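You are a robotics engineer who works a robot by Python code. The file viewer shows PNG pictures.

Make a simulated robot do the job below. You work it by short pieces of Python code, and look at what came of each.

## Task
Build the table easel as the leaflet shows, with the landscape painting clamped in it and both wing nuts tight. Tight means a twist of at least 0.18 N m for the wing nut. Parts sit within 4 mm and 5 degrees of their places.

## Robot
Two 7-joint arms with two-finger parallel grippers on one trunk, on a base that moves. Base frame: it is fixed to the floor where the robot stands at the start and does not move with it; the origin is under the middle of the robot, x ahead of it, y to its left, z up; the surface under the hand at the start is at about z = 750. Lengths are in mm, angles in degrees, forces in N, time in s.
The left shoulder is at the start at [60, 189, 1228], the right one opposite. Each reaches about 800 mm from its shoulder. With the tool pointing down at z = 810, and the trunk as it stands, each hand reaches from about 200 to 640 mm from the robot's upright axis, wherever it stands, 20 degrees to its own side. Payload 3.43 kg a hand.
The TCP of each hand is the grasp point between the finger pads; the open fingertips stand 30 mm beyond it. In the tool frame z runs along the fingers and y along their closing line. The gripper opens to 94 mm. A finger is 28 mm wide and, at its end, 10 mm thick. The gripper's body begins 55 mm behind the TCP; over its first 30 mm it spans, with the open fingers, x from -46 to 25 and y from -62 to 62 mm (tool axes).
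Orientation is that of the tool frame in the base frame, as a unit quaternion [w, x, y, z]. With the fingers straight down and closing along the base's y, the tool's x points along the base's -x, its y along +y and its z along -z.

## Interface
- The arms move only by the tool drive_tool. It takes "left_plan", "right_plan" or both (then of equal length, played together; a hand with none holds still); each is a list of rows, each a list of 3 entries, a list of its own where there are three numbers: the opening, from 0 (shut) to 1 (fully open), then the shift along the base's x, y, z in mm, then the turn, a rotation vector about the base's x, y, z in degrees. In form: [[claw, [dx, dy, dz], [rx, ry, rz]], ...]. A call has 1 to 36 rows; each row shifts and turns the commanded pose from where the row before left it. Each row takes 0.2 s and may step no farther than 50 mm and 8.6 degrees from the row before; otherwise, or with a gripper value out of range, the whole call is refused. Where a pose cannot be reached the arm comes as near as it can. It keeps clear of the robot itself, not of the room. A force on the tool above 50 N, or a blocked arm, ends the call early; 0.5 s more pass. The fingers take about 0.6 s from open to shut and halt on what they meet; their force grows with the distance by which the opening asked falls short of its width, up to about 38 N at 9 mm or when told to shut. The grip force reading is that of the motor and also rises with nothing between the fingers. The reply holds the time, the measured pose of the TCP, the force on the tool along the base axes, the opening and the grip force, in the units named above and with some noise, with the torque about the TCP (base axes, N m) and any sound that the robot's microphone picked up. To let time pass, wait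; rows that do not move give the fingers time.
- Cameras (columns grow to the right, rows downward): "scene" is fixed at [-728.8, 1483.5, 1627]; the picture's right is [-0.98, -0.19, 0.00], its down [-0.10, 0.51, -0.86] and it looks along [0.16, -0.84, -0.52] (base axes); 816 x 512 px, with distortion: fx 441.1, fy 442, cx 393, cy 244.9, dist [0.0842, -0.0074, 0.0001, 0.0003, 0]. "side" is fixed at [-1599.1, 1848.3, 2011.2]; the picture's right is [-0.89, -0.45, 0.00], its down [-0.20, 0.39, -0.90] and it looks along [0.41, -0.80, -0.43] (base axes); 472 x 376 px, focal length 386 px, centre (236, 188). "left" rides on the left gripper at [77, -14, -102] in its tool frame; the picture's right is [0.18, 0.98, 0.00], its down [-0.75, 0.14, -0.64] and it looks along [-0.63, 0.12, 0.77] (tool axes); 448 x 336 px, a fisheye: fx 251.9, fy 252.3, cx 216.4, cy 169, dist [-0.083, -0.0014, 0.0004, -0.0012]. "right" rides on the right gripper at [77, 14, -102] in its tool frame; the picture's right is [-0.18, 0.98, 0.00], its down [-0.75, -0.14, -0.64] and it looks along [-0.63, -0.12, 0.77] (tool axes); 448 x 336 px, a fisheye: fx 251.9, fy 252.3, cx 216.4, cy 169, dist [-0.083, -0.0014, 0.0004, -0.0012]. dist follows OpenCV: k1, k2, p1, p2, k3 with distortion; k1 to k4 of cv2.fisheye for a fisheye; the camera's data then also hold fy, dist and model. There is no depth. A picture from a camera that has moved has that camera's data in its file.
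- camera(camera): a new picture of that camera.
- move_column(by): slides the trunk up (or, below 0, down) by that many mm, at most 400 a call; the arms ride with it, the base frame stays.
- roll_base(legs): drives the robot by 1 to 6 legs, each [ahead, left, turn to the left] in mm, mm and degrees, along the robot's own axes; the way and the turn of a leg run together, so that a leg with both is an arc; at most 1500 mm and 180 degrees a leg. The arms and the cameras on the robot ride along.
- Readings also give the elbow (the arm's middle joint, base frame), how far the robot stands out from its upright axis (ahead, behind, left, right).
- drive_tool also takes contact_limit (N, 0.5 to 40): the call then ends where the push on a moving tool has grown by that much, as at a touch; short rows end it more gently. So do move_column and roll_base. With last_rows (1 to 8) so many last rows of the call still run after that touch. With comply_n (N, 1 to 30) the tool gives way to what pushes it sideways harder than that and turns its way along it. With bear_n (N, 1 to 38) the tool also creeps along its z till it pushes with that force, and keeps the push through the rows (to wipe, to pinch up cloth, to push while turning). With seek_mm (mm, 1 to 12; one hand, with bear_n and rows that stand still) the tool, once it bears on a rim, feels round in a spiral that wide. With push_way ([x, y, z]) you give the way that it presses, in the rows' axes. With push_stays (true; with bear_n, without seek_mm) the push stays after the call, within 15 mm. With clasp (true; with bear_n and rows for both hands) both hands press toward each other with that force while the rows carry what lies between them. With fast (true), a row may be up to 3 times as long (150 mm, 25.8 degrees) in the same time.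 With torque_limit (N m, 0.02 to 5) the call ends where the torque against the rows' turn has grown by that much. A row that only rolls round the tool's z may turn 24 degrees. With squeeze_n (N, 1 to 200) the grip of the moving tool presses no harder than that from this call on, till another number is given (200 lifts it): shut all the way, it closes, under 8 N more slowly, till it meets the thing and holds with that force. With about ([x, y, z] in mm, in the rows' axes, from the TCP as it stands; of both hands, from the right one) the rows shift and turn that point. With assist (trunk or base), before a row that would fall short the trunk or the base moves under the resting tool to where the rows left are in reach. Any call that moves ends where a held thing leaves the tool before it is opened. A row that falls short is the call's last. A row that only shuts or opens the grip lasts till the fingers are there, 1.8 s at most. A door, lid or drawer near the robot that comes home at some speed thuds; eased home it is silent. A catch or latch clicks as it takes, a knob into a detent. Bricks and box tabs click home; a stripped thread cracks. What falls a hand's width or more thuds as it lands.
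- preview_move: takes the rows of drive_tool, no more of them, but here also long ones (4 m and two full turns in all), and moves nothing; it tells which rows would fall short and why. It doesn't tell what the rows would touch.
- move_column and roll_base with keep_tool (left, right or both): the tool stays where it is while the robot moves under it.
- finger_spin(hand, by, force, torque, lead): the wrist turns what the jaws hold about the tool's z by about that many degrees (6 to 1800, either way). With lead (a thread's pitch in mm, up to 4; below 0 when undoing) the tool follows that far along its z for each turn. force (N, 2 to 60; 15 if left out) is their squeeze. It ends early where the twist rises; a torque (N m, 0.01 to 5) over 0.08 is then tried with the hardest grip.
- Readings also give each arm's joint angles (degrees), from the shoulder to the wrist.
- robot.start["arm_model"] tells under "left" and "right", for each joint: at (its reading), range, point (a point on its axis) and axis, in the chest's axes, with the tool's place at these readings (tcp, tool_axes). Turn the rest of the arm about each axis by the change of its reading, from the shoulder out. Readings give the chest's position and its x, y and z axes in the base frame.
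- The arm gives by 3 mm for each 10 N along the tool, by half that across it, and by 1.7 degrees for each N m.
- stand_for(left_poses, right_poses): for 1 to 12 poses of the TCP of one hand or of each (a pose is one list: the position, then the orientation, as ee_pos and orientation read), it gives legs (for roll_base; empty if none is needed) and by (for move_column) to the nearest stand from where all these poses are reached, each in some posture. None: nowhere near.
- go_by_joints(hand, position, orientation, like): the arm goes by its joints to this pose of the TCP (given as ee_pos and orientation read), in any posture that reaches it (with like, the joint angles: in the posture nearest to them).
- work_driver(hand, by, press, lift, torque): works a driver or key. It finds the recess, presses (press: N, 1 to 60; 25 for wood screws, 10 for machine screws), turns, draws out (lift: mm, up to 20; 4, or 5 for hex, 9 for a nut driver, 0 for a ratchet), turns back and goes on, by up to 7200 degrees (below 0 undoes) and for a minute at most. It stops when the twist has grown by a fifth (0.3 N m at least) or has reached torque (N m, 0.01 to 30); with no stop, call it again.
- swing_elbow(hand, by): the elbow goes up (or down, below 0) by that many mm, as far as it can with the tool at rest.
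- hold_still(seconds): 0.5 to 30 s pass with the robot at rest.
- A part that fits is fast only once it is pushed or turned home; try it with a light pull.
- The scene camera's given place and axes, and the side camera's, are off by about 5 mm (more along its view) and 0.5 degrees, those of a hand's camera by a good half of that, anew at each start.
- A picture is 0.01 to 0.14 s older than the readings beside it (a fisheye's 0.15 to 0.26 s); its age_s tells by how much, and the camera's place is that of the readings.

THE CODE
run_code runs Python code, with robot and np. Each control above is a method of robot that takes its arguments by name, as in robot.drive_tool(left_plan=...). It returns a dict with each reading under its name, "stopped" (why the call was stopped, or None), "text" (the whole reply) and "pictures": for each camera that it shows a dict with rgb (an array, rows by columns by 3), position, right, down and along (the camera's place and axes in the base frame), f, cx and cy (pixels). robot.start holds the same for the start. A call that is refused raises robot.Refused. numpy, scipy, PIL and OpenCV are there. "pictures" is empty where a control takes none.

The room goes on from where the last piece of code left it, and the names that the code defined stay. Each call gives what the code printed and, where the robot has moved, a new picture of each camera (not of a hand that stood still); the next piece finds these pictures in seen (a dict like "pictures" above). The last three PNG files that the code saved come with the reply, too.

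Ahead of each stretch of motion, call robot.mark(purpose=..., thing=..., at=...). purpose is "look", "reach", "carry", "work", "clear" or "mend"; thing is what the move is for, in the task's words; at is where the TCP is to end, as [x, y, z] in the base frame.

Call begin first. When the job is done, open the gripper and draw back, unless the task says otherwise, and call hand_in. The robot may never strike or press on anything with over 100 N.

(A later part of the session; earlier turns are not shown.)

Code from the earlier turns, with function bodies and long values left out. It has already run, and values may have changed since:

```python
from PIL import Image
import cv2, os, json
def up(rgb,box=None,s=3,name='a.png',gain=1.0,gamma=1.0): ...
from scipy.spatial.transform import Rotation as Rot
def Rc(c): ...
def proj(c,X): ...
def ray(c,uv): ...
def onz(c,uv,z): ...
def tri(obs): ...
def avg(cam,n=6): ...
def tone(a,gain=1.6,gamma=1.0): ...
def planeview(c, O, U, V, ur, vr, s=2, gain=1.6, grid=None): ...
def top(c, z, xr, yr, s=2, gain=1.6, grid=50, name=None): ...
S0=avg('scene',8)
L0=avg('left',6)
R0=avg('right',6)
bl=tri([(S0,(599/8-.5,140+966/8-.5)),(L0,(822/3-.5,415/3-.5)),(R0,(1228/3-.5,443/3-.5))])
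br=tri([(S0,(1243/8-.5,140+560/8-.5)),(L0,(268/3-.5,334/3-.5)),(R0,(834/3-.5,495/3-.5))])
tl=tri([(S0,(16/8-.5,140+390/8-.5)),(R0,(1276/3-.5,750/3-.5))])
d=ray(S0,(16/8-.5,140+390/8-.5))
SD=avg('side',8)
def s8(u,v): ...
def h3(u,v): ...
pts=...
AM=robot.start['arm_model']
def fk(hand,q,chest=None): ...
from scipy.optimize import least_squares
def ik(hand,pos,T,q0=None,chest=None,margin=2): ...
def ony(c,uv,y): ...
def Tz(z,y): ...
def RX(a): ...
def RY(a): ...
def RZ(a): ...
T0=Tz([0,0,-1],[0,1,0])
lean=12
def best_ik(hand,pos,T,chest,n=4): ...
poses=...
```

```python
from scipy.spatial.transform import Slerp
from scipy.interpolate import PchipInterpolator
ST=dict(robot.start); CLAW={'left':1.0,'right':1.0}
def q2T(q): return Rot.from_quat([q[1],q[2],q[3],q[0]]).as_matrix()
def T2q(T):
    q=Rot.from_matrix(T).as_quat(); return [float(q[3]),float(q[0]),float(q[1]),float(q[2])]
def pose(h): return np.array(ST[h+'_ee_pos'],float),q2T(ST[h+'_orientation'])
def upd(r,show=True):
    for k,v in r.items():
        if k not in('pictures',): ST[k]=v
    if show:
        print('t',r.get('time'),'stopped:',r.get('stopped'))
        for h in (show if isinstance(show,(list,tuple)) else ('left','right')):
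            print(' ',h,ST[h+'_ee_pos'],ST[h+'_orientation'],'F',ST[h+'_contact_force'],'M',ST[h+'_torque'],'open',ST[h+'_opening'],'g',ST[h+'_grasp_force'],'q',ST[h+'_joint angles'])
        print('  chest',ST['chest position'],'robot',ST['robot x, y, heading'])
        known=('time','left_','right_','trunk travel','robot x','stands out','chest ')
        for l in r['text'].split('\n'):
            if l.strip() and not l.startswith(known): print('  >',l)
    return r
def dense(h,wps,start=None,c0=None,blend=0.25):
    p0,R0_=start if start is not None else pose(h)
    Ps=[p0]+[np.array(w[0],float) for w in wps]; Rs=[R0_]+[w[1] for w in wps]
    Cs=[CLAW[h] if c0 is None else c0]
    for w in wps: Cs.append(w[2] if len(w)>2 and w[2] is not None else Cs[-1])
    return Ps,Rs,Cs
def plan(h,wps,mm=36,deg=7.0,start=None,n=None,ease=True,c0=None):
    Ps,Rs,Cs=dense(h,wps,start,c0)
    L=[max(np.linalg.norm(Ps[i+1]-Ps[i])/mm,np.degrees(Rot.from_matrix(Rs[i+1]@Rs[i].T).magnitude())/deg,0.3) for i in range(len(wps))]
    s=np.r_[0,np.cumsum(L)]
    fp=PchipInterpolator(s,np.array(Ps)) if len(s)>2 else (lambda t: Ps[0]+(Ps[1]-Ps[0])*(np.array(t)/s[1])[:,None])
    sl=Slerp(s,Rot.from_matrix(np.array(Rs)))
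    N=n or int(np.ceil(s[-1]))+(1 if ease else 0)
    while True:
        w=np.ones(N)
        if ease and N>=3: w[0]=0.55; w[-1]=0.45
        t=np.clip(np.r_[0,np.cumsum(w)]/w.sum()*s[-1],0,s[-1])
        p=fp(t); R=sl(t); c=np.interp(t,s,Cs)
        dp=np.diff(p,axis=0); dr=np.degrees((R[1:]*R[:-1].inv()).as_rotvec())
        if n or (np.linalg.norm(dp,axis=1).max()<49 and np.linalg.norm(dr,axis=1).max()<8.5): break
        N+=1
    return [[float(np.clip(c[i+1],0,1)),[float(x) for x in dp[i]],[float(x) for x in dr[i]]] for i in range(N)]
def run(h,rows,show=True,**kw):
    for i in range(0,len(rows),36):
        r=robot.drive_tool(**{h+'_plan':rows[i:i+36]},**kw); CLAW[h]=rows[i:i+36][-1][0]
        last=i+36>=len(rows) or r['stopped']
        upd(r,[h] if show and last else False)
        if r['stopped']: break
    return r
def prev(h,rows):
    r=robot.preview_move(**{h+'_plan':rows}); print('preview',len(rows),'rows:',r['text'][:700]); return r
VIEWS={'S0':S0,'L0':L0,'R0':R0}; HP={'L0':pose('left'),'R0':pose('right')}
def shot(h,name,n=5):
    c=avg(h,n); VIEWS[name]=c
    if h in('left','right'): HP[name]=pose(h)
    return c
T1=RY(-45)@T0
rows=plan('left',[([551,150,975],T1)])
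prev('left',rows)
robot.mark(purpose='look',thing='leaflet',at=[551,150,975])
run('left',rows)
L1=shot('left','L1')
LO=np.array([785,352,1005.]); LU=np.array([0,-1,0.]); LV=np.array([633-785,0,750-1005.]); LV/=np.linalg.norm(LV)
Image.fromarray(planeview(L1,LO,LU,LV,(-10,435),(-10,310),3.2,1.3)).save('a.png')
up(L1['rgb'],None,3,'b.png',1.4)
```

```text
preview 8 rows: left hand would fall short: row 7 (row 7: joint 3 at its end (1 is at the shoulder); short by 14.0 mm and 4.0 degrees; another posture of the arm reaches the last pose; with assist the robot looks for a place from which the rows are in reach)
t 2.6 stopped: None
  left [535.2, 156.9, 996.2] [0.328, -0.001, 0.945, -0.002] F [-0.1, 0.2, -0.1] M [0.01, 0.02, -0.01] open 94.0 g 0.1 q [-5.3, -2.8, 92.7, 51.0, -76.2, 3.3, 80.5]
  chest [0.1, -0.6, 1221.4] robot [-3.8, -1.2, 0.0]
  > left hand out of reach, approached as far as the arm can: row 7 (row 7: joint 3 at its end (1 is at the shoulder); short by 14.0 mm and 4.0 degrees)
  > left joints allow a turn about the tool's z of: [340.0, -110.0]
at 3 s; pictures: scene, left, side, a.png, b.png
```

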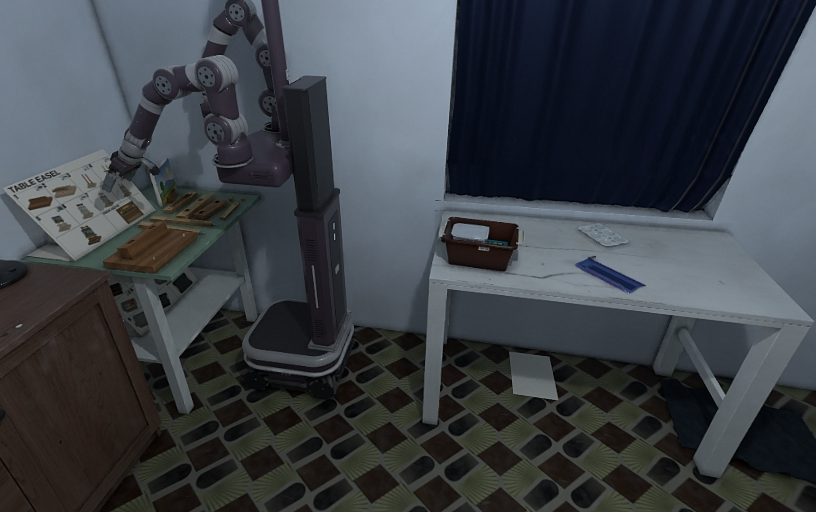

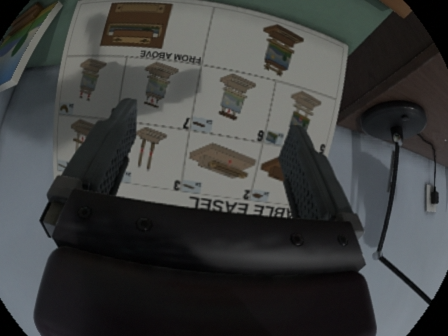

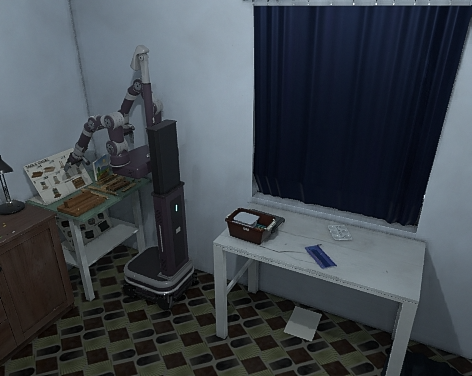

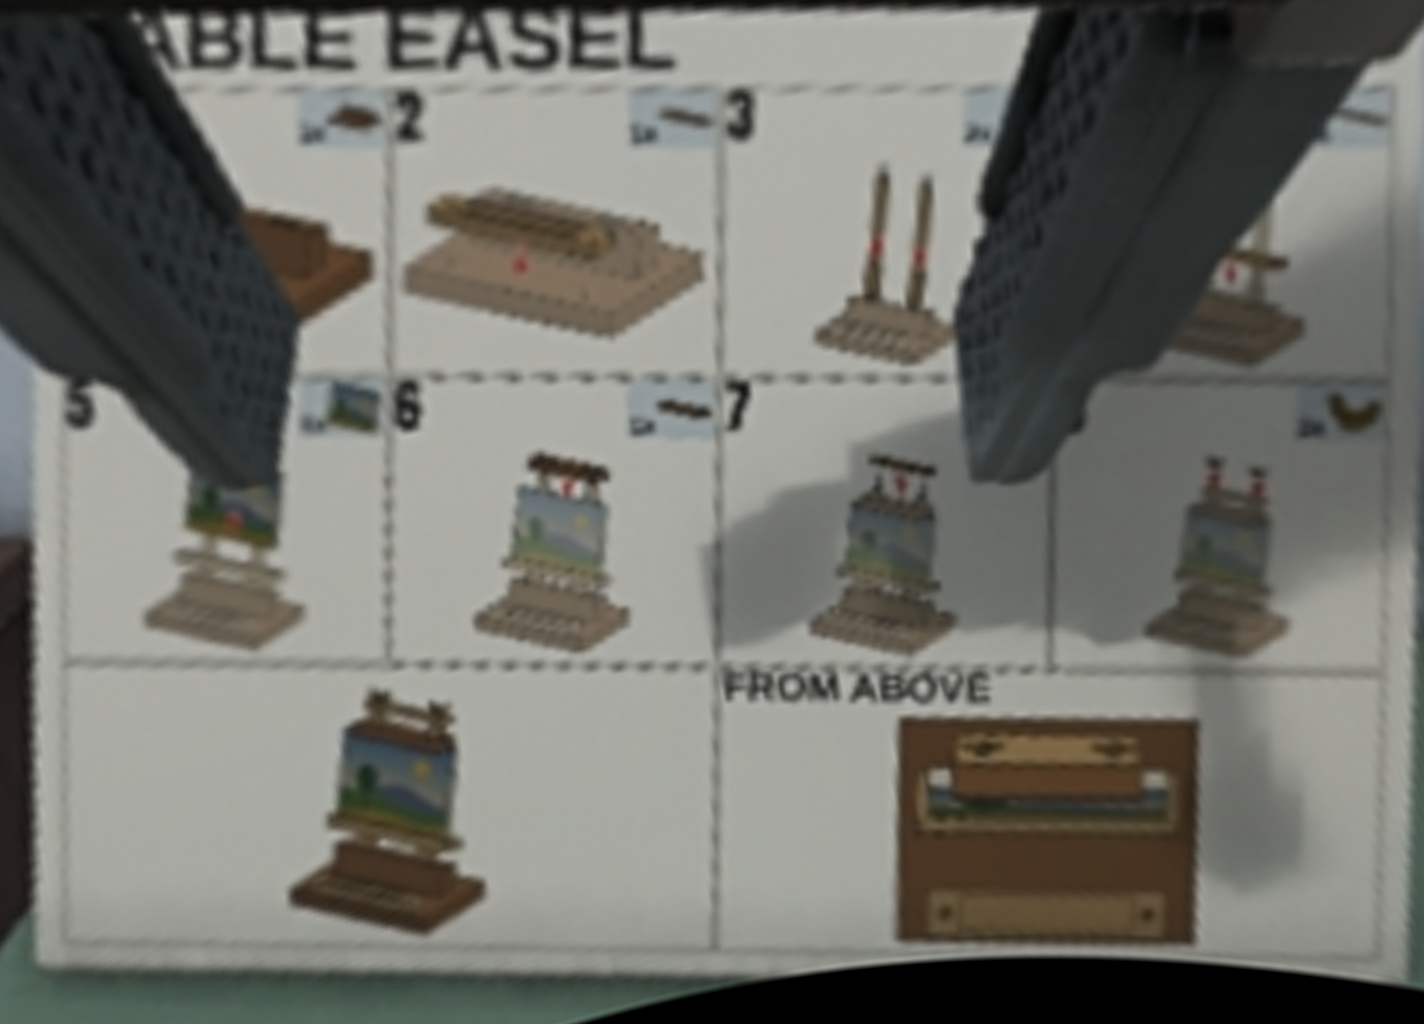

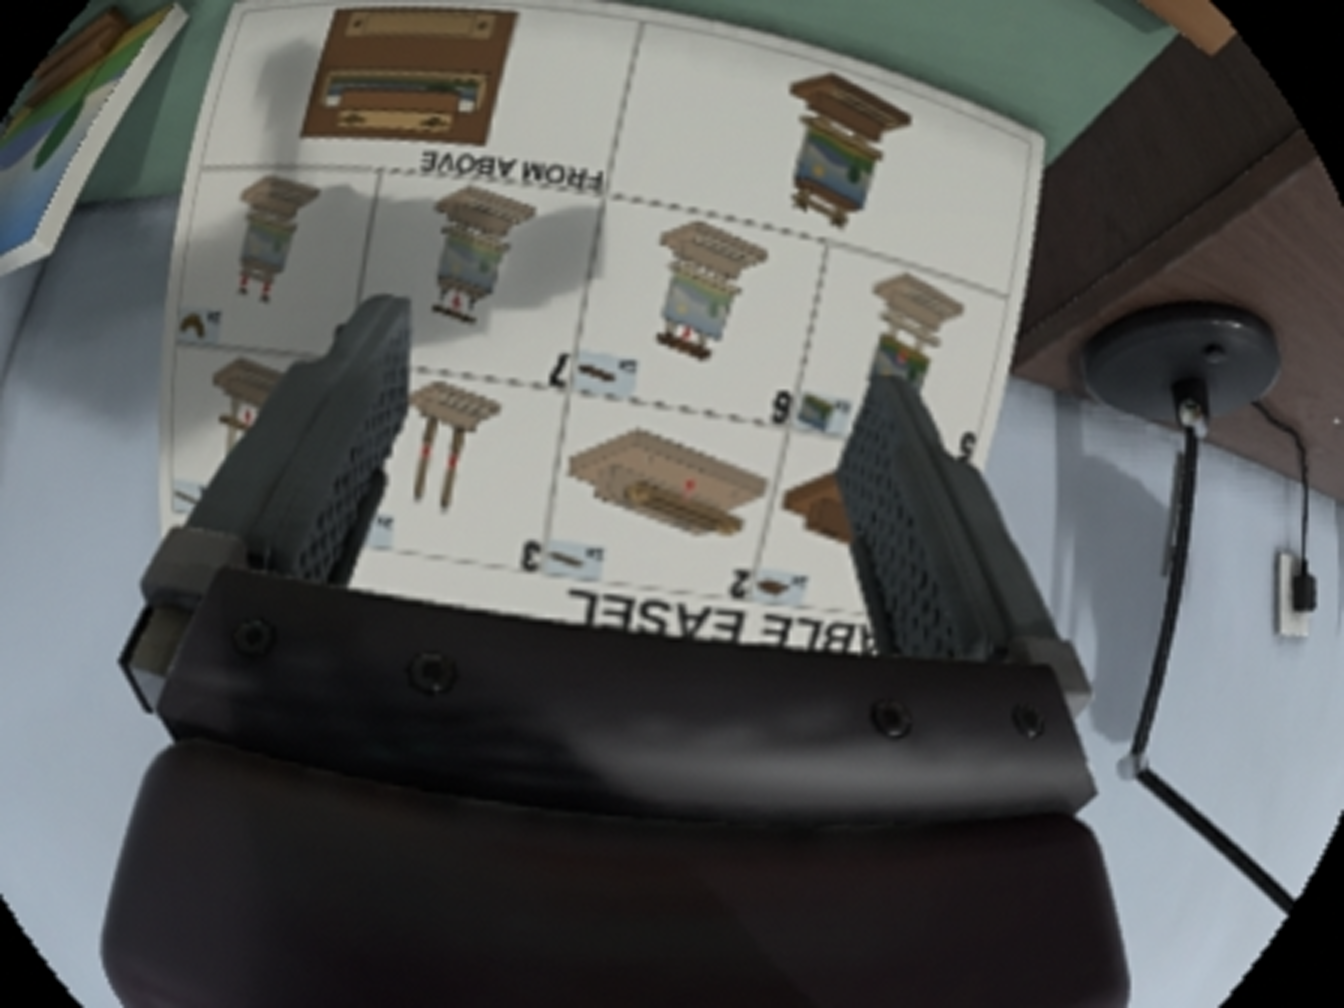

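```python
L1=shot('left','L1',14)
def sharp(im,a=1.0,s=6):
    f=im.astype(np.float32); return np.clip(f+a*(f-cv2.GaussianBlur(f,(0,0),s)),0,255).astype(np.uint8)
Image.fromarray(sharp(planeview(L1,LO,LU,LV,(255,380),(200,295),11,1.7),0.8,8)).save('a.png')
a=planeview(L1,LO,LU,LV,(70,150),(195,290),10,1.45); b=planeview(L1,LO,LU,LV,(125,200),(110,205),10,1.45)
Image.fromarray(sharp(np.hstack([a,b]),0.8,8)).save('b.png')
Image.fromarray(sharp(planeview(L1,LO,LU,LV,(105,300),(15,110),7.5,1.45),0.8,6)).save('c.png')
```

```text
at 3 s; pictures: a.png, b.png, c.png
```

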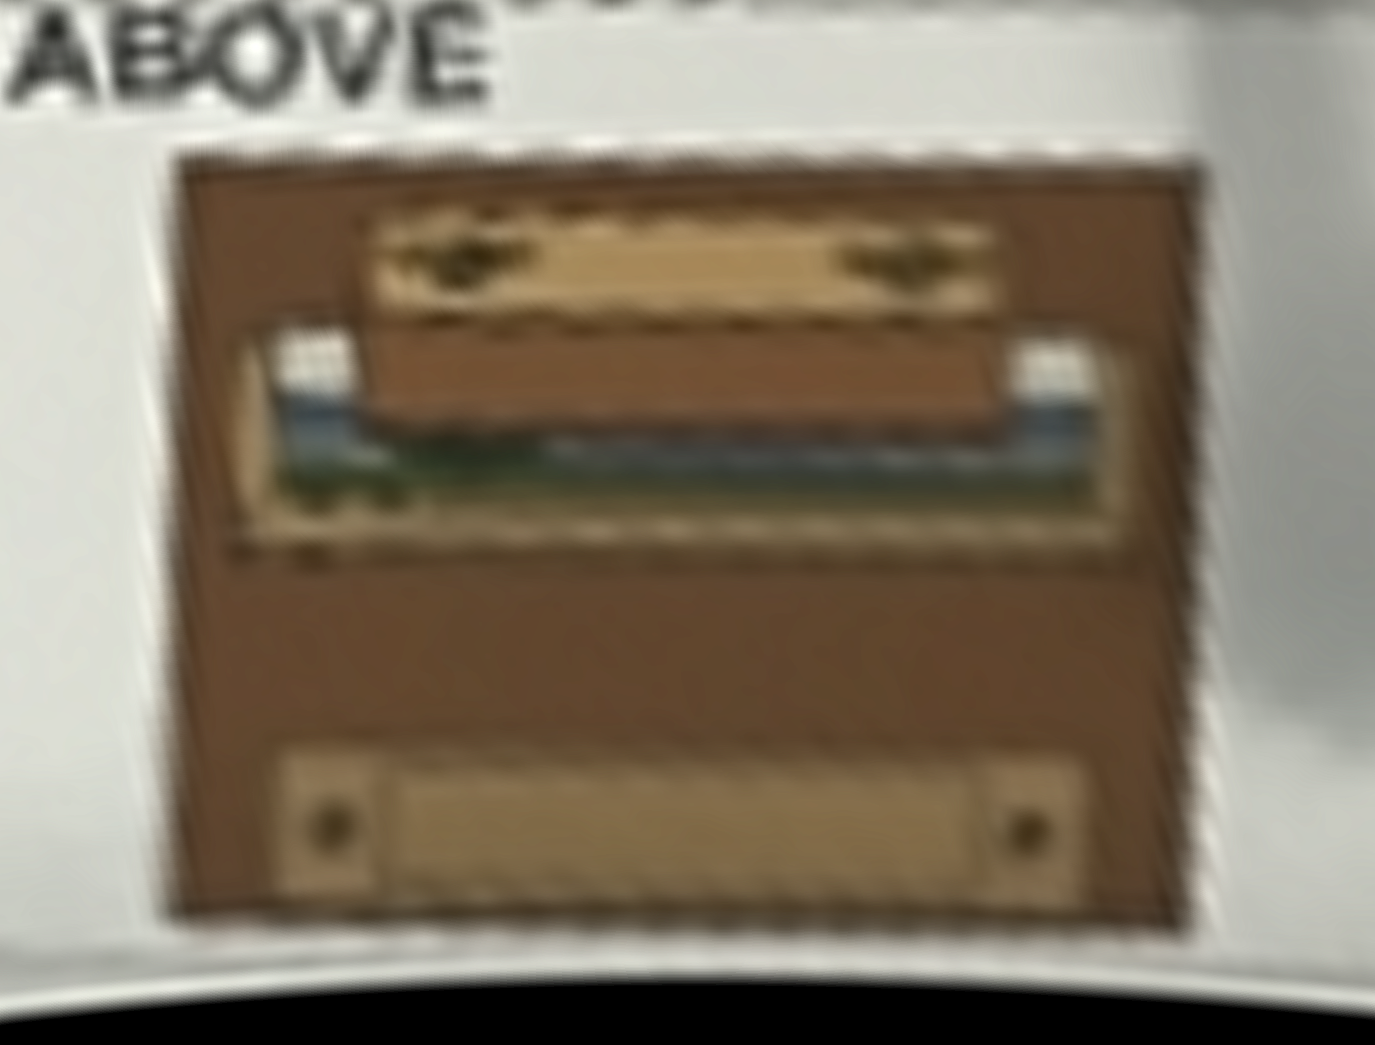

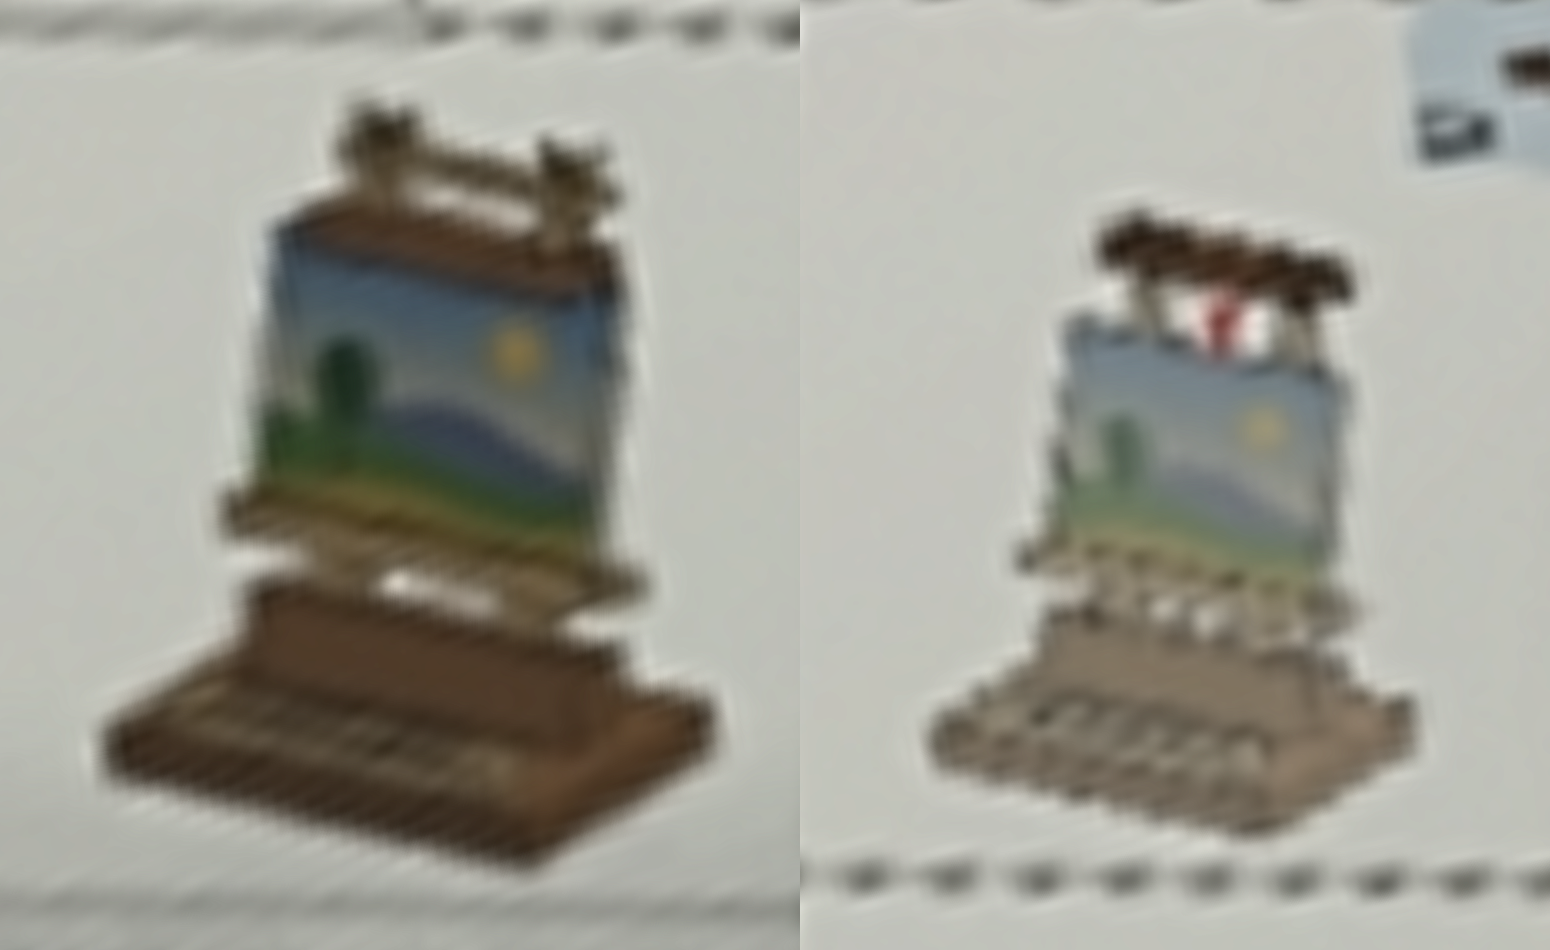

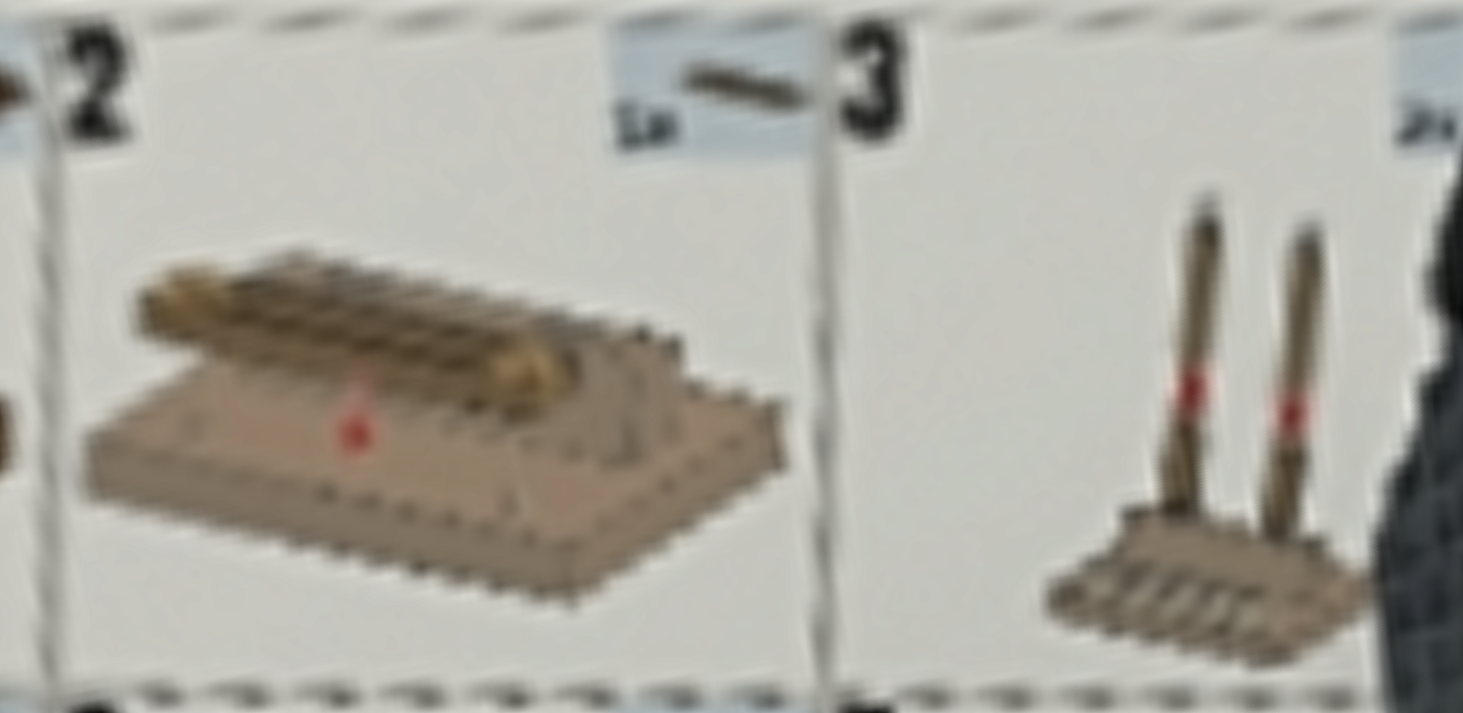

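```python
def zoom(c,box,s,gain=1.7,marks=None,step=10):
    a=tone(np.clip(c['rgb'][box[1]:box[3],box[0]:box[2]],0,255),gain)
    b=np.ascontiguousarray(cv2.resize(a,None,fx=s,fy=s,interpolation=cv2.INTER_CUBIC))
    for u in range(int(np.ceil(box[0]/step))*step,box[2],step):
        x=int((u-box[0]+.5)*s); cv2.line(b,(x,0),(x,6),(255,255,0),1); cv2.putText(b,str(u),(x-12,18),0,0.4,(255,255,0),1)
    for v in range(int(np.ceil(box[1]/step))*step,box[3],step):
        y=int((v-box[1]+.5)*s); cv2.line(b,(0,y),(6,y),(255,255,0),1); cv2.putText(b,str(v),(8,y+4),0,0.4,(255,255,0),1)
    if marks is not None:
        for p in marks: cv2.drawMarker(b,(int(round((p[0]-box[0]+.5)*s)),int(round((p[1]-box[1]+.5)*s))),(255,0,0),cv2.MARKER_CROSS,9,1)
    return b
def cat(ims,ax=1):
    m=max(i.shape[1-ax] for i in ims)
    ims=[np.pad(i,((0,m-i.shape[0]),(0,4),(0,0)) if ax==1 else ((0,4),(0,m-i.shape[1]),(0,0))) for i in ims]
    return np.concatenate(ims,ax)
def sv(im,n): Image.fromarray(im).save(n)
sv(cat([zoom(S0,(140,150,190,215),10),zoom(L0,(0,95,85,170),10)]),'a.png')
sv(cat([zoom(L1,(0,0,70,100),8),zoom(R0,(180,155,285,215),8)]),'b.png')
sv(zoom(S0,(100,250,370,430),5,2.2,step=20),'c.png')
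```

```text
at 3 s; pictures: a.png, b.png, c.png
```

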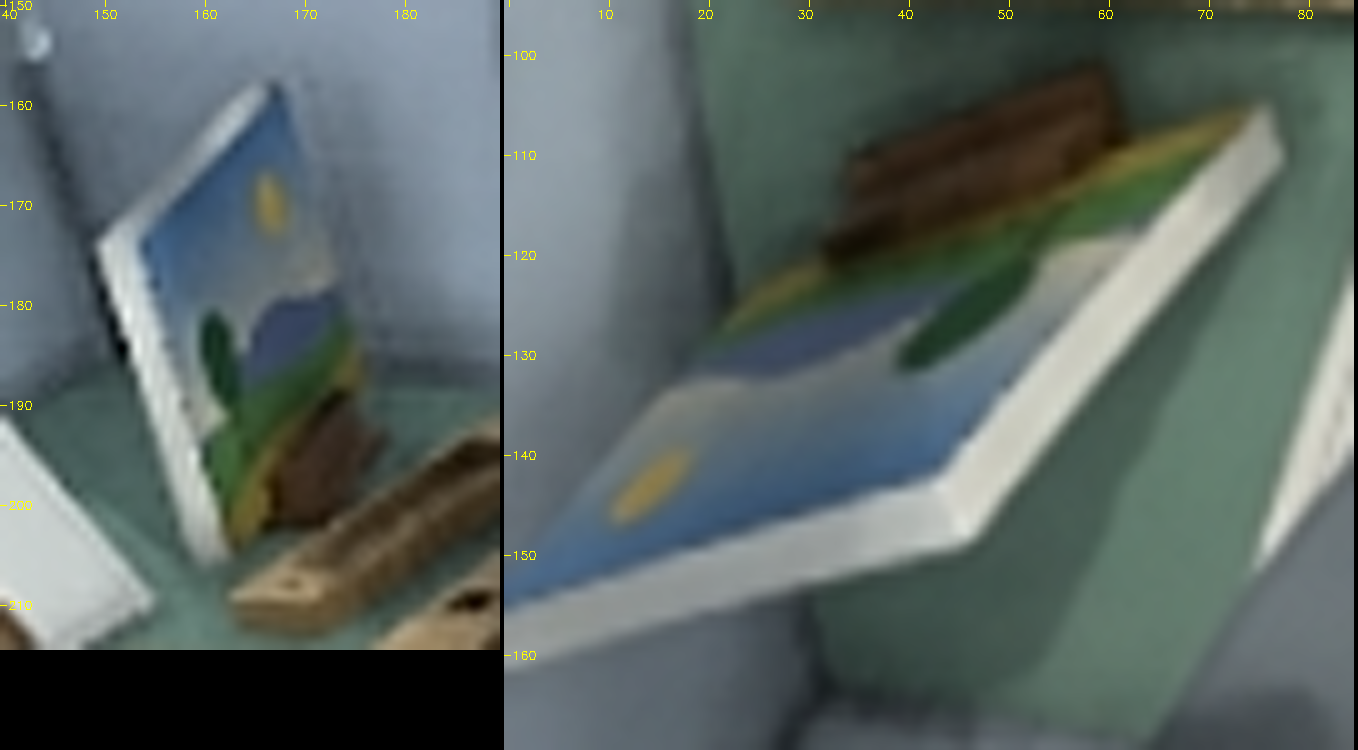

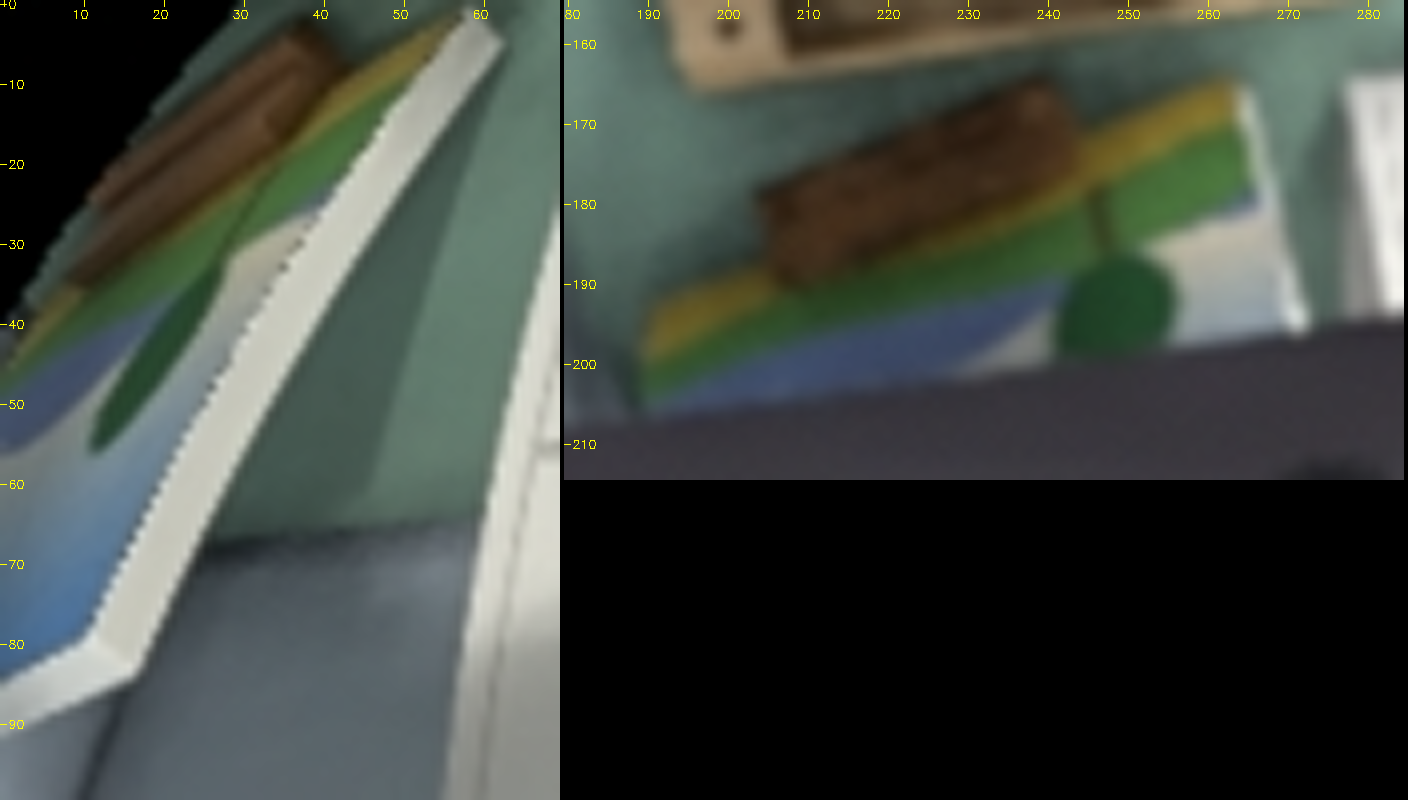

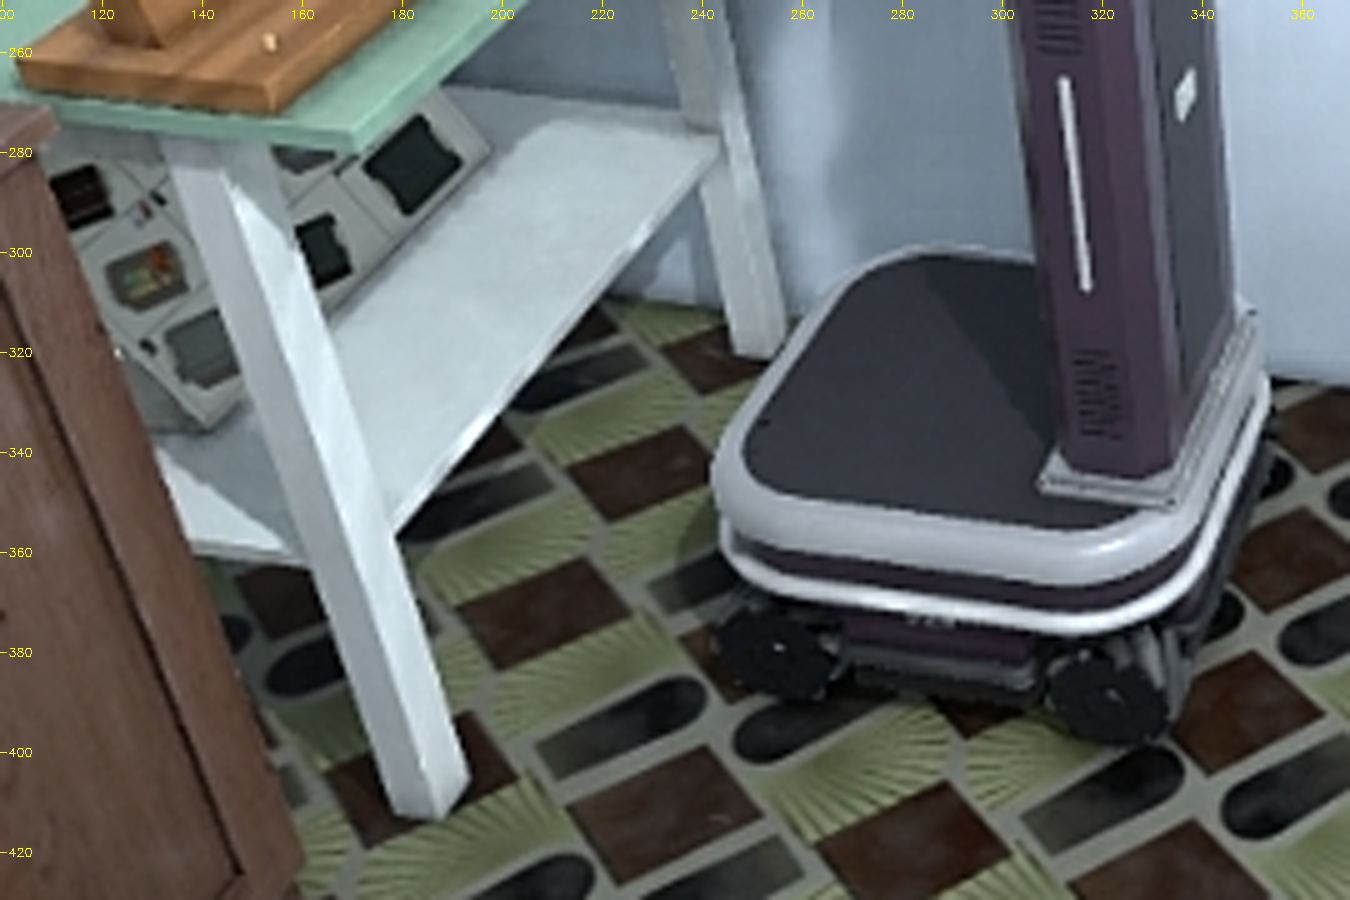

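```python
pp={
'TLf':[(S0,(153.3,174.0)),(L0,(43.2,142.5)),(L1,(11,79.3))],
'TLb':[(S0,(149.3,173.5)),(L0,(46.4,148.6)),(L1,(16.5,84))],
'BLf':[(S0,(162.3,205.0)),(L0,(75.6,104.8)),(L1,(57.5,0.5)),(R0,(263.5,164.8))],
'BLb':[(S0,(158.8,205.5)),(L0,(77.8,110)),(L1,(62.5,4.5))],
'sun':[(S0,(166.4,170)),(L0,(14.2,143.2))],
'BRf':[(L0,(21.5,125)),(R0,(190.3,192.8))],
}
for k,o in pp.items():
    X,e=tri(o); print(k,X.round(1),e)
print('TRf',onz(S0,(167,157.7),880))
print('leg',onz(S0,(188,413.5),0),onz(S0,(193.5,405),0),onz(S0,(253,321.5),0))
# base outline
for z in (200,250,300): print(z,onz(S0,(242,343),z).round(),onz(S0,(353.5,327),z).round(),onz(S0,(290,362),z).round())
# wall foot on the right, back wall
print('wall',onz(S0,(230,309.5),0),onz(S0,(365,326),0), 'back', onz(L1,(45,66),738), onz(L0,(30,162),738))
print(ST['stands out'])
```

```text
TLf [ 628.  -116.3  893. ] [array([ 0.5, -2.3]), array([0.3, 0.9]), array([ 4.3, -6.1])]
TLb [ 639.2 -108.6  896.3] [array([ 0.6, -2.1]), array([0.2, 0.9]), array([ 4.2, -5.4])]
BLf [ 621.5 -108.9  747.2] [array([ 1.4, -1.6]), array([1.1, 0.6]), array([ 4.7, -2.6]), array([-1.2,  1. ])]
BLb [ 646.4 -116.3  734.3] [array([ 1.5, -0.7]), array([-0.4,  1.9]), array([ 3.4, -1.6])]
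sun [ 690.2 -279.1  836.2] [array([ 1.3, -0.6]), array([1.6, 1.2])]
BRf [ 666.5 -297.   770.1] [array([ 1.1, -2.8]), array([-0.3,  3.1])]
TRf [ 704.27555043 -313.96134532  880.        ]
leg [3.83746705e+02 3.76264174e+02 2.27373675e-13] [386.15349873 332.82915672   0.        ] [ 385.62075764 -221.88484223    0.        ]
200 [230. 132. 200.] [-238.  -62.  200.] [-28. 203. 200.]
250 [196. 180. 250.] [-255.   -8.  250.] [-53. 248. 250.]
300 [163. 227. 300.] [-273.   46.  300.] [-77. 293. 300.]
wall [ 559.95599662 -294.45849882    0.        ] [-2.29084918e+02 -2.98019179e+02 -2.27373675e-13] back [ 853.00894367 -261.74672453  738.        ] [ 838.02212503 -345.30331188  738.        ]
[565.0, 230.0, 260.0, 261.0]
at 3 s; pictures: none, as the robot has not moved
```

```python
# fast wrist-centre feasibility: returns best joint-6 margin for pose
def wrist_feas(hand,pos,T,chest):
    sh=np.array(chest,float)+[58.6,189 if hand=='left' else -189,0]
    W=np.array(pos)-205*T[:,2]; d=W-sh; r=np.hypot(d[0],d[1]); az=np.arctan2(d[1],d[0]); h=d[2]
    a=np.radians(np.arange(60,230,1.0))   # forearm direction from up
    # link geometry
    l1,l2,l3=158.7,162.5,272.7; off=np.radians(-7.4) 
    best=-999
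    ex=r-l3*np.sin(a+FO); ez=h-l3*np.cos(a+FO); D=np.hypot(ex,ez)
    c3=(D**2-l1**2-l2**2)/(2*l1*l2); ok=np.abs(c3)<=1
    b=np.arccos(np.clip(c3,-1,1)); a1=np.arctan2(ex,ez)-np.arctan2(l2*np.sin(b),l1+l2*np.cos(b))
    j2=np.degrees(a1); j3=np.degrees(b)-J3O; j4=np.degrees(a)-j2-j3
    f=np.stack([np.sin(a)*np.cos(az),np.sin(a)*np.sin(az),np.cos(a)],1)
    ang=np.degrees(np.arccos(np.clip(f@T[:,2],-1,1)))
    m=np.minimum.reduce([j2+18,155-j2,j3+26,95-j3,j4-2,147-j4,55-ang]); m[~ok]=-999
    i=np.argmax(m); return m[i]
m=AM['left']; Pj=np.array(m['point'])
ang=lambda v: np.degrees(np.arctan2(v[0],v[2]))
print(ang(Pj[2]-Pj[1]),ang(Pj[3]-Pj[2]),ang(Pj[5]-Pj[3]),m['at'])
J3O=ang(Pj[3]-Pj[2])-ang(Pj[2]-Pj[1])-m['at'][2]; FO=np.radians(ang(Pj[5]-Pj[3])-sum(m['at'][1:4])); print(J3O,np.degrees(FO))
lean=11; u_=RY(lean)@[0,0,1.]
def frame(e1,e2):
    e1=np.array(e1,float);e2=np.array(e2,float); e2/=np.linalg.norm(e2); e1-=e2*(e1@e2); e1/=np.linalg.norm(e1); return e1,e2,np.cross(e1,e2)
pk=(np.array([637,-115,895.]),)+frame([0.3,-0.95,0],[0.07,0.02,1]); pl=(np.array([468,351,1005.]),)+frame([0,-1,0],u_)
def pg(F,d,down,beta,lift=0):
    o,e1,e2,n=F; z=-e2*np.cos(np.radians(beta))+e1*np.sin(np.radians(beta))
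    return o+e1*d+e2*(lift-down),Tz(z,n)
def bestz(hand,poses,b,zs=range(1050,1418,25)):
    sc=[(min(wrist_feas(hand,p,T,[b[0],b[1],z]) for p,T in poses),z) for z in zs]; s=max(sc); return (int(s[0]),s[1])
for hand in('right','left'):
  for d,down,beta in((102,0,0),(102,0,15),(102,0,30),(15,10,30),(15,10,50),(5,40,75)):
    print(hand,d,beta,[(by,bestz(hand,[pg(pk,d,down,beta),pg(pk,d,down,beta,50)],(120,by)),bestz(hand,[pg(pl,d,down,beta),pg(pl,d,down,beta,30)],(120,by))) for by in(0,100,200,250)])
```

```text
18.514859202786393 47.44406805763541 128.80746900489999 [-0.53, 18.58, 16.64, 100.96, 0.0, 43.82, 0.53]
12.289208854849019 -7.372530995100021
right 102 0 [(0, (15, 1350), (-3, 1400)), (100, (11, 1325), (17, 1400)), (200, (0, 1275), (29, 1400)), (250, (-9, 1225), (33, 1400))]
right 102 15 [(0, (19, 1350), (-42, 1250)), (100, (21, 1350), (-1, 1400)), (200, (18, 1325), (15, 1400)), (250, (14, 1300), (21, 1400))]
right 102 30 [(0, (14, 1350), (-999, 1400)), (100, (19, 1350), (-25, 1350)), (200, (22, 1325), (-3, 1400)), (250, (22, 1325), (5, 1400))]
right 15 30 [(0, (11, 1325), (-999, 1400)), (100, (19, 1350), (-999, 1400)), (200, (23, 1350), (-21, 1350)), (250, (25, 1350), (-9, 1400))]
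right 15 50 [(0, (-5, 1275), (-999, 1400)), (100, (1, 1325), (-999, 1400)), (200, (6, 1325), (-55, 1250)), (250, (8, 1375), (-37, 1325))]
right 5 75 [(0, (-29, 1150), (-999, 1400)), (100, (-22, 1175), (-999, 1400)), (200, (-17, 1325), (-999, 1400)), (250, (-13, 1200), (-70, 1175))]
left 102 0 [(0, (-999, 1400), (41, 1400)), (100, (-999, 1400), (41, 1400)), (200, (-999, 1400), (37, 1400)), (250, (-999, 1400), (33, 1400))]
left 102 15 [(0, (-999, 1400), (33, 1400)), (100, (-999, 1400), (36, 1400)), (200, (-999, 1400), (35, 1400)), (250, (-999, 1400), (34, 1400))]
left 102 30 [(0, (15, 1250), (19, 1400)), (100, (-999, 1400), (24, 1400)), (200, (-999, 1400), (23, 1400)), (250, (-999, 1400), (23, 1400))]
left 15 30 [(0, (26, 1300), (11, 1400)), (100, (21, 1250), (21, 1400)), (200, (-999, 1400), (24, 1400)), (250, (-999, 1400), (24, 1400))]
left 15 50 [(0, (16, 1375), (-11, 1400)), (100, (22, 1325), (0, 1400)), (200, (26, 1175), (5, 1400)), (250, (-999, 1400), (5, 1400))]
left 5 75 [(0, (0, 1050), (-40, 1275)), (100, (8, 1050), (-25, 1300)), (200, (16, 1050), (-18, 1350)), (250, (21, 1050), (-17, 1350))]
at 3 s; pictures: none, as the robot has not moved
```

```python
def toolcam(name):
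    c=dict(VIEWS[name]); p,T=HP[name]
    c['position']=T.T@(c['position']-p)
    for k in('right','down','along'): c[k]=T.T@c[k]
    return c
ims=[]
for n,y in (('L1',47),('R0',-47),('L1',-47),('R0',47)):
    c=toolcam(n); print(n,c['position'].round(1),c['along'].round(3))
    im=planeview(c,[0,y,0],[1,0,0],[0,0,1],(-30,30),(-60,50),6,2.2)
    for x in(-14,0,14): cv2.line(im,((x+30)*6,0),((x+30)*6,660),(255,0,0),1)
    for z in(0,30): cv2.line(im,(0,(z+60)*6),(360,(z+60)*6),(255,0,0),1)
    ims.append(im)
sv(cat(ims),'a.png')
S1=shot('scene','S1',8)
sv(cat([zoom(S0,(90,95,155,175),9),zoom(S1,(90,130,160,210),9)]),'b.png')
```

```text
L1 [  77.2  -16.5 -103.1] [-0.631  0.121  0.766]
R0 [  77.1   13.9 -101.9] [-0.63  -0.12   0.767]
L1 [  77.2  -16.5 -103.1] [-0.631  0.121  0.766]
R0 [  77.1   13.9 -101.9] [-0.63  -0.12   0.767]
at 3 s; pictures: a.png, b.png
```

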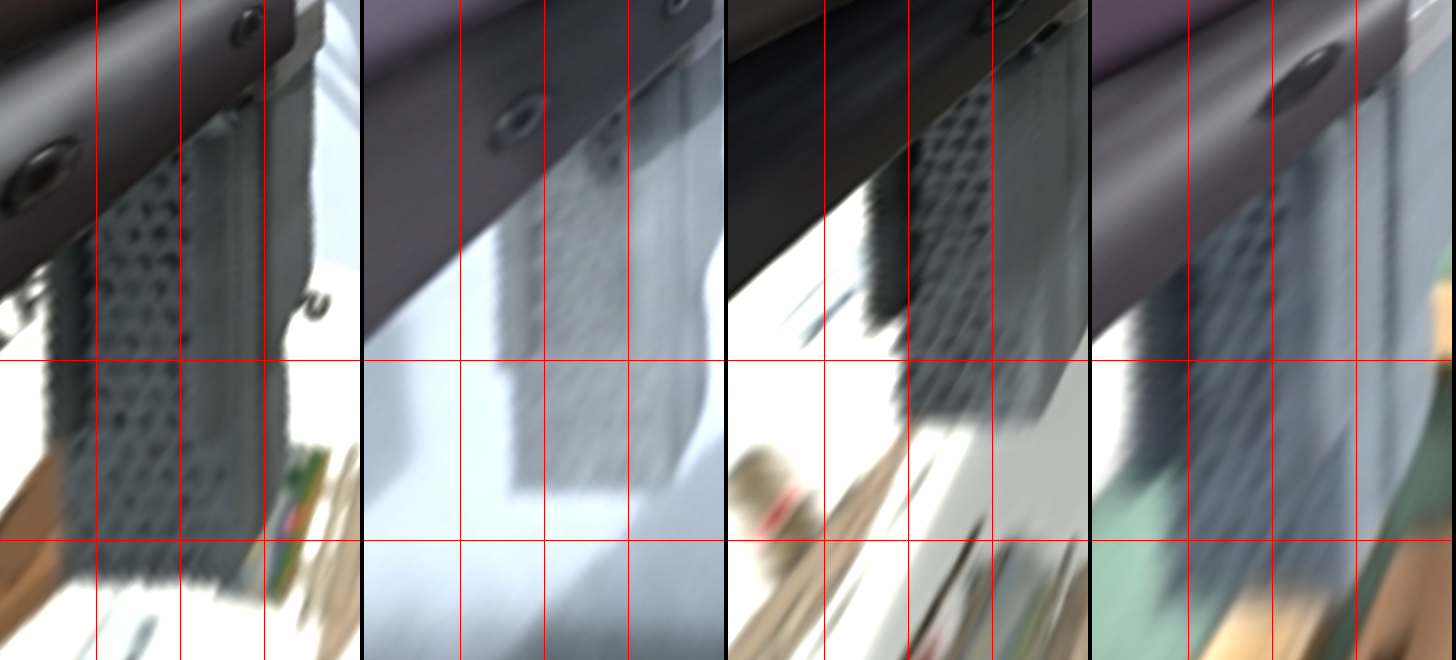

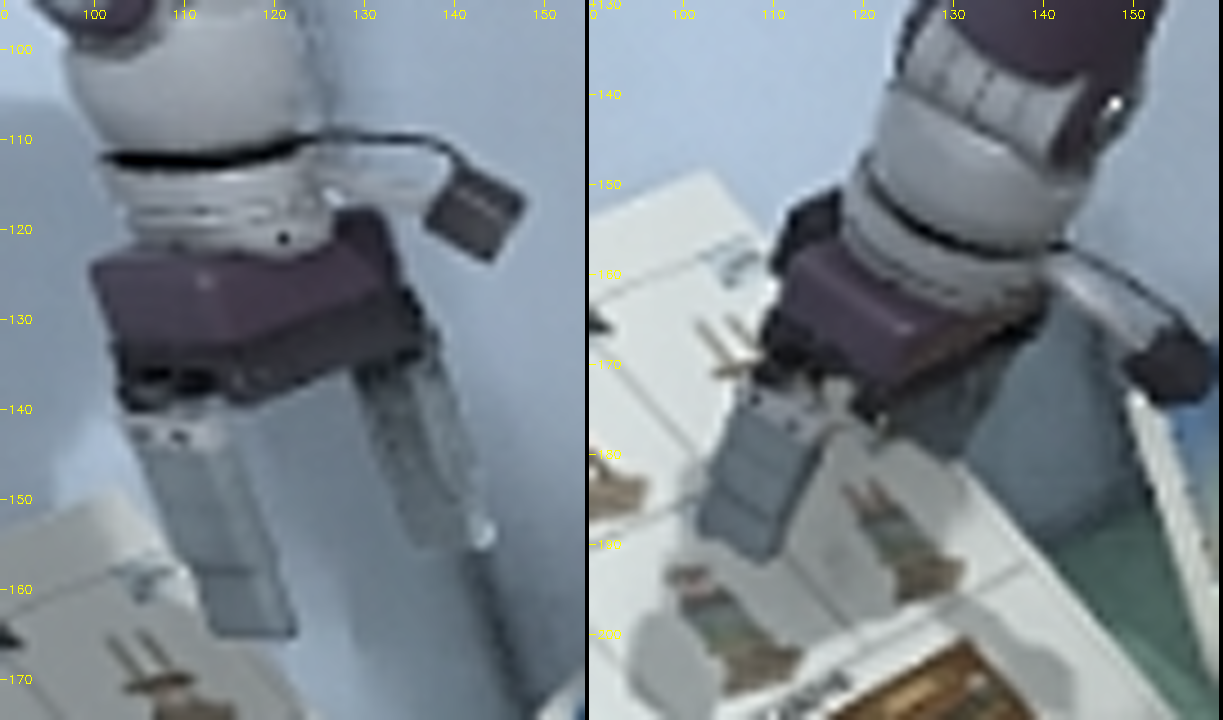

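```python
MOUNT={}
for h,n in(('left','L0'),('right','R0')):
    c=toolcam(n); MOUNT[h]=(c['position'].copy(),Rc(c).copy()); print(h,c['position'],Rc(c).round(4))
def tcp_from_cam(h,c):
    T=Rc(c).T@MOUNT[h][1]; U,_,Vt=np.linalg.svd(T); T=U@Vt
    return c['position']-T@MOUNT[h][0],T
print(tcp_from_cam('left',L1)[0],ST['left_ee_pos'])
ZT=740
def up_pick(y,phi,flip,L=140,xf=600):
    T=RY(-(90-phi))@(RZ(180)@T0 if flip else T0); tilt=np.radians(90-phi)
    h=30*np.cos(tilt)+14*np.sin(tilt)+1.5
    p=np.array([xf-L-20*np.sin(tilt),y,ZT+h]); 
    Fp=np.array([xf,y,ZT+8.]); return p,T,Fp
def up_place(y,phi,flip,lift=0,L=140):
    p,T,Fp=up_pick(0,phi,flip,L); Rm=RY(-(90-lean))@RZ(180)
    F=np.array([441,y,812.])+u_*(lift-42)
    return F+Rm@(p-Fp),Rm@T
for phi in(50,60,70):
  for z in(1150,1200,1250):
    ch=[0,0,z]
    print(phi,z,'tray',[int(wrist_feas('right',p,T0,ch)) for p in([570,-200,772],[570,-200,930],[342,210,795],[342,210,860])],
      'pick',[int(wrist_feas('right',*up_pick(y,phi,0)[:2],ch)) for y in(5,70)],
      'place',[int(wrist_feas('right',*up_place(y,phi,0,l),ch)) for y in(193,305) for l in(0,60)])
print(up_pick(5,60,0)[0],up_place(305,60,0)[0])
TobsL=RZ(-45)@T0
rows=plan('left',[([470,230,1020],RY(-10)@RZ(-10)@T0,0.5),([425,395,935],TobsL,0.0)])
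prev('left',rows);
```

```text
left [  77.4026454   -14.1        -101.24539735] [[ 1.839e-01  9.829e-01 -2.000e-04]
 [-7.524e-01  1.405e-01 -6.436e-01]
 [-6.325e-01  1.186e-01  7.654e-01]]
right [  77.104046     13.9        -101.94599595] [[-1.851e-01  9.827e-01  9.000e-04]
 [-7.539e-01 -1.414e-01 -6.415e-01]
 [-6.302e-01 -1.195e-01  7.671e-01]]
[534.09543268 154.86998686 997.6560136 ] [535.2, 156.9, 996.2]
50 1150 tray [16, 7, 21, 18] pick [23, 25] place [22, 20, 8, 4]
50 1200 tray [16, 12, 23, 20] pick [22, 25] place [22, 22, 9, 7]
50 1250 tray [14, 14, 23, 23] pick [23, 25] place [23, 23, 9, 8]
60 1150 tray [16, 7, 21, 18] pick [34, 35] place [14, 14, 6, 4]
60 1200 tray [16, 12, 23, 20] pick [33, 35] place [14, 14, 7, 6]
60 1250 tray [14, 14, 23, 23] pick [33, 35] place [14, 14, 7, 7]
70 1150 tray [16, 7, 21, 18] pick [44, 42] place [5, 6, 1, 1]
70 1200 tray [16, 12, 23, 20] pick [44, 42] place [5, 6, 1, 1]
70 1250 tray [14, 14, 23, 23] pick [44, 42] place [5, 6, 1, 1]
[450.           5.         774.48076211] [435.61313557 305.         923.06850343]
preview 11 rows: left hand would fall short: row 4, 5 (row 4: the arm can't take that pose from this posture; short by 20.0 mm and 6.0 degrees; another posture of the arm reaches the last pose; with assist the robot looks for a place from which the rows are in reach)
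at 3 s; pictures: scene, side
```

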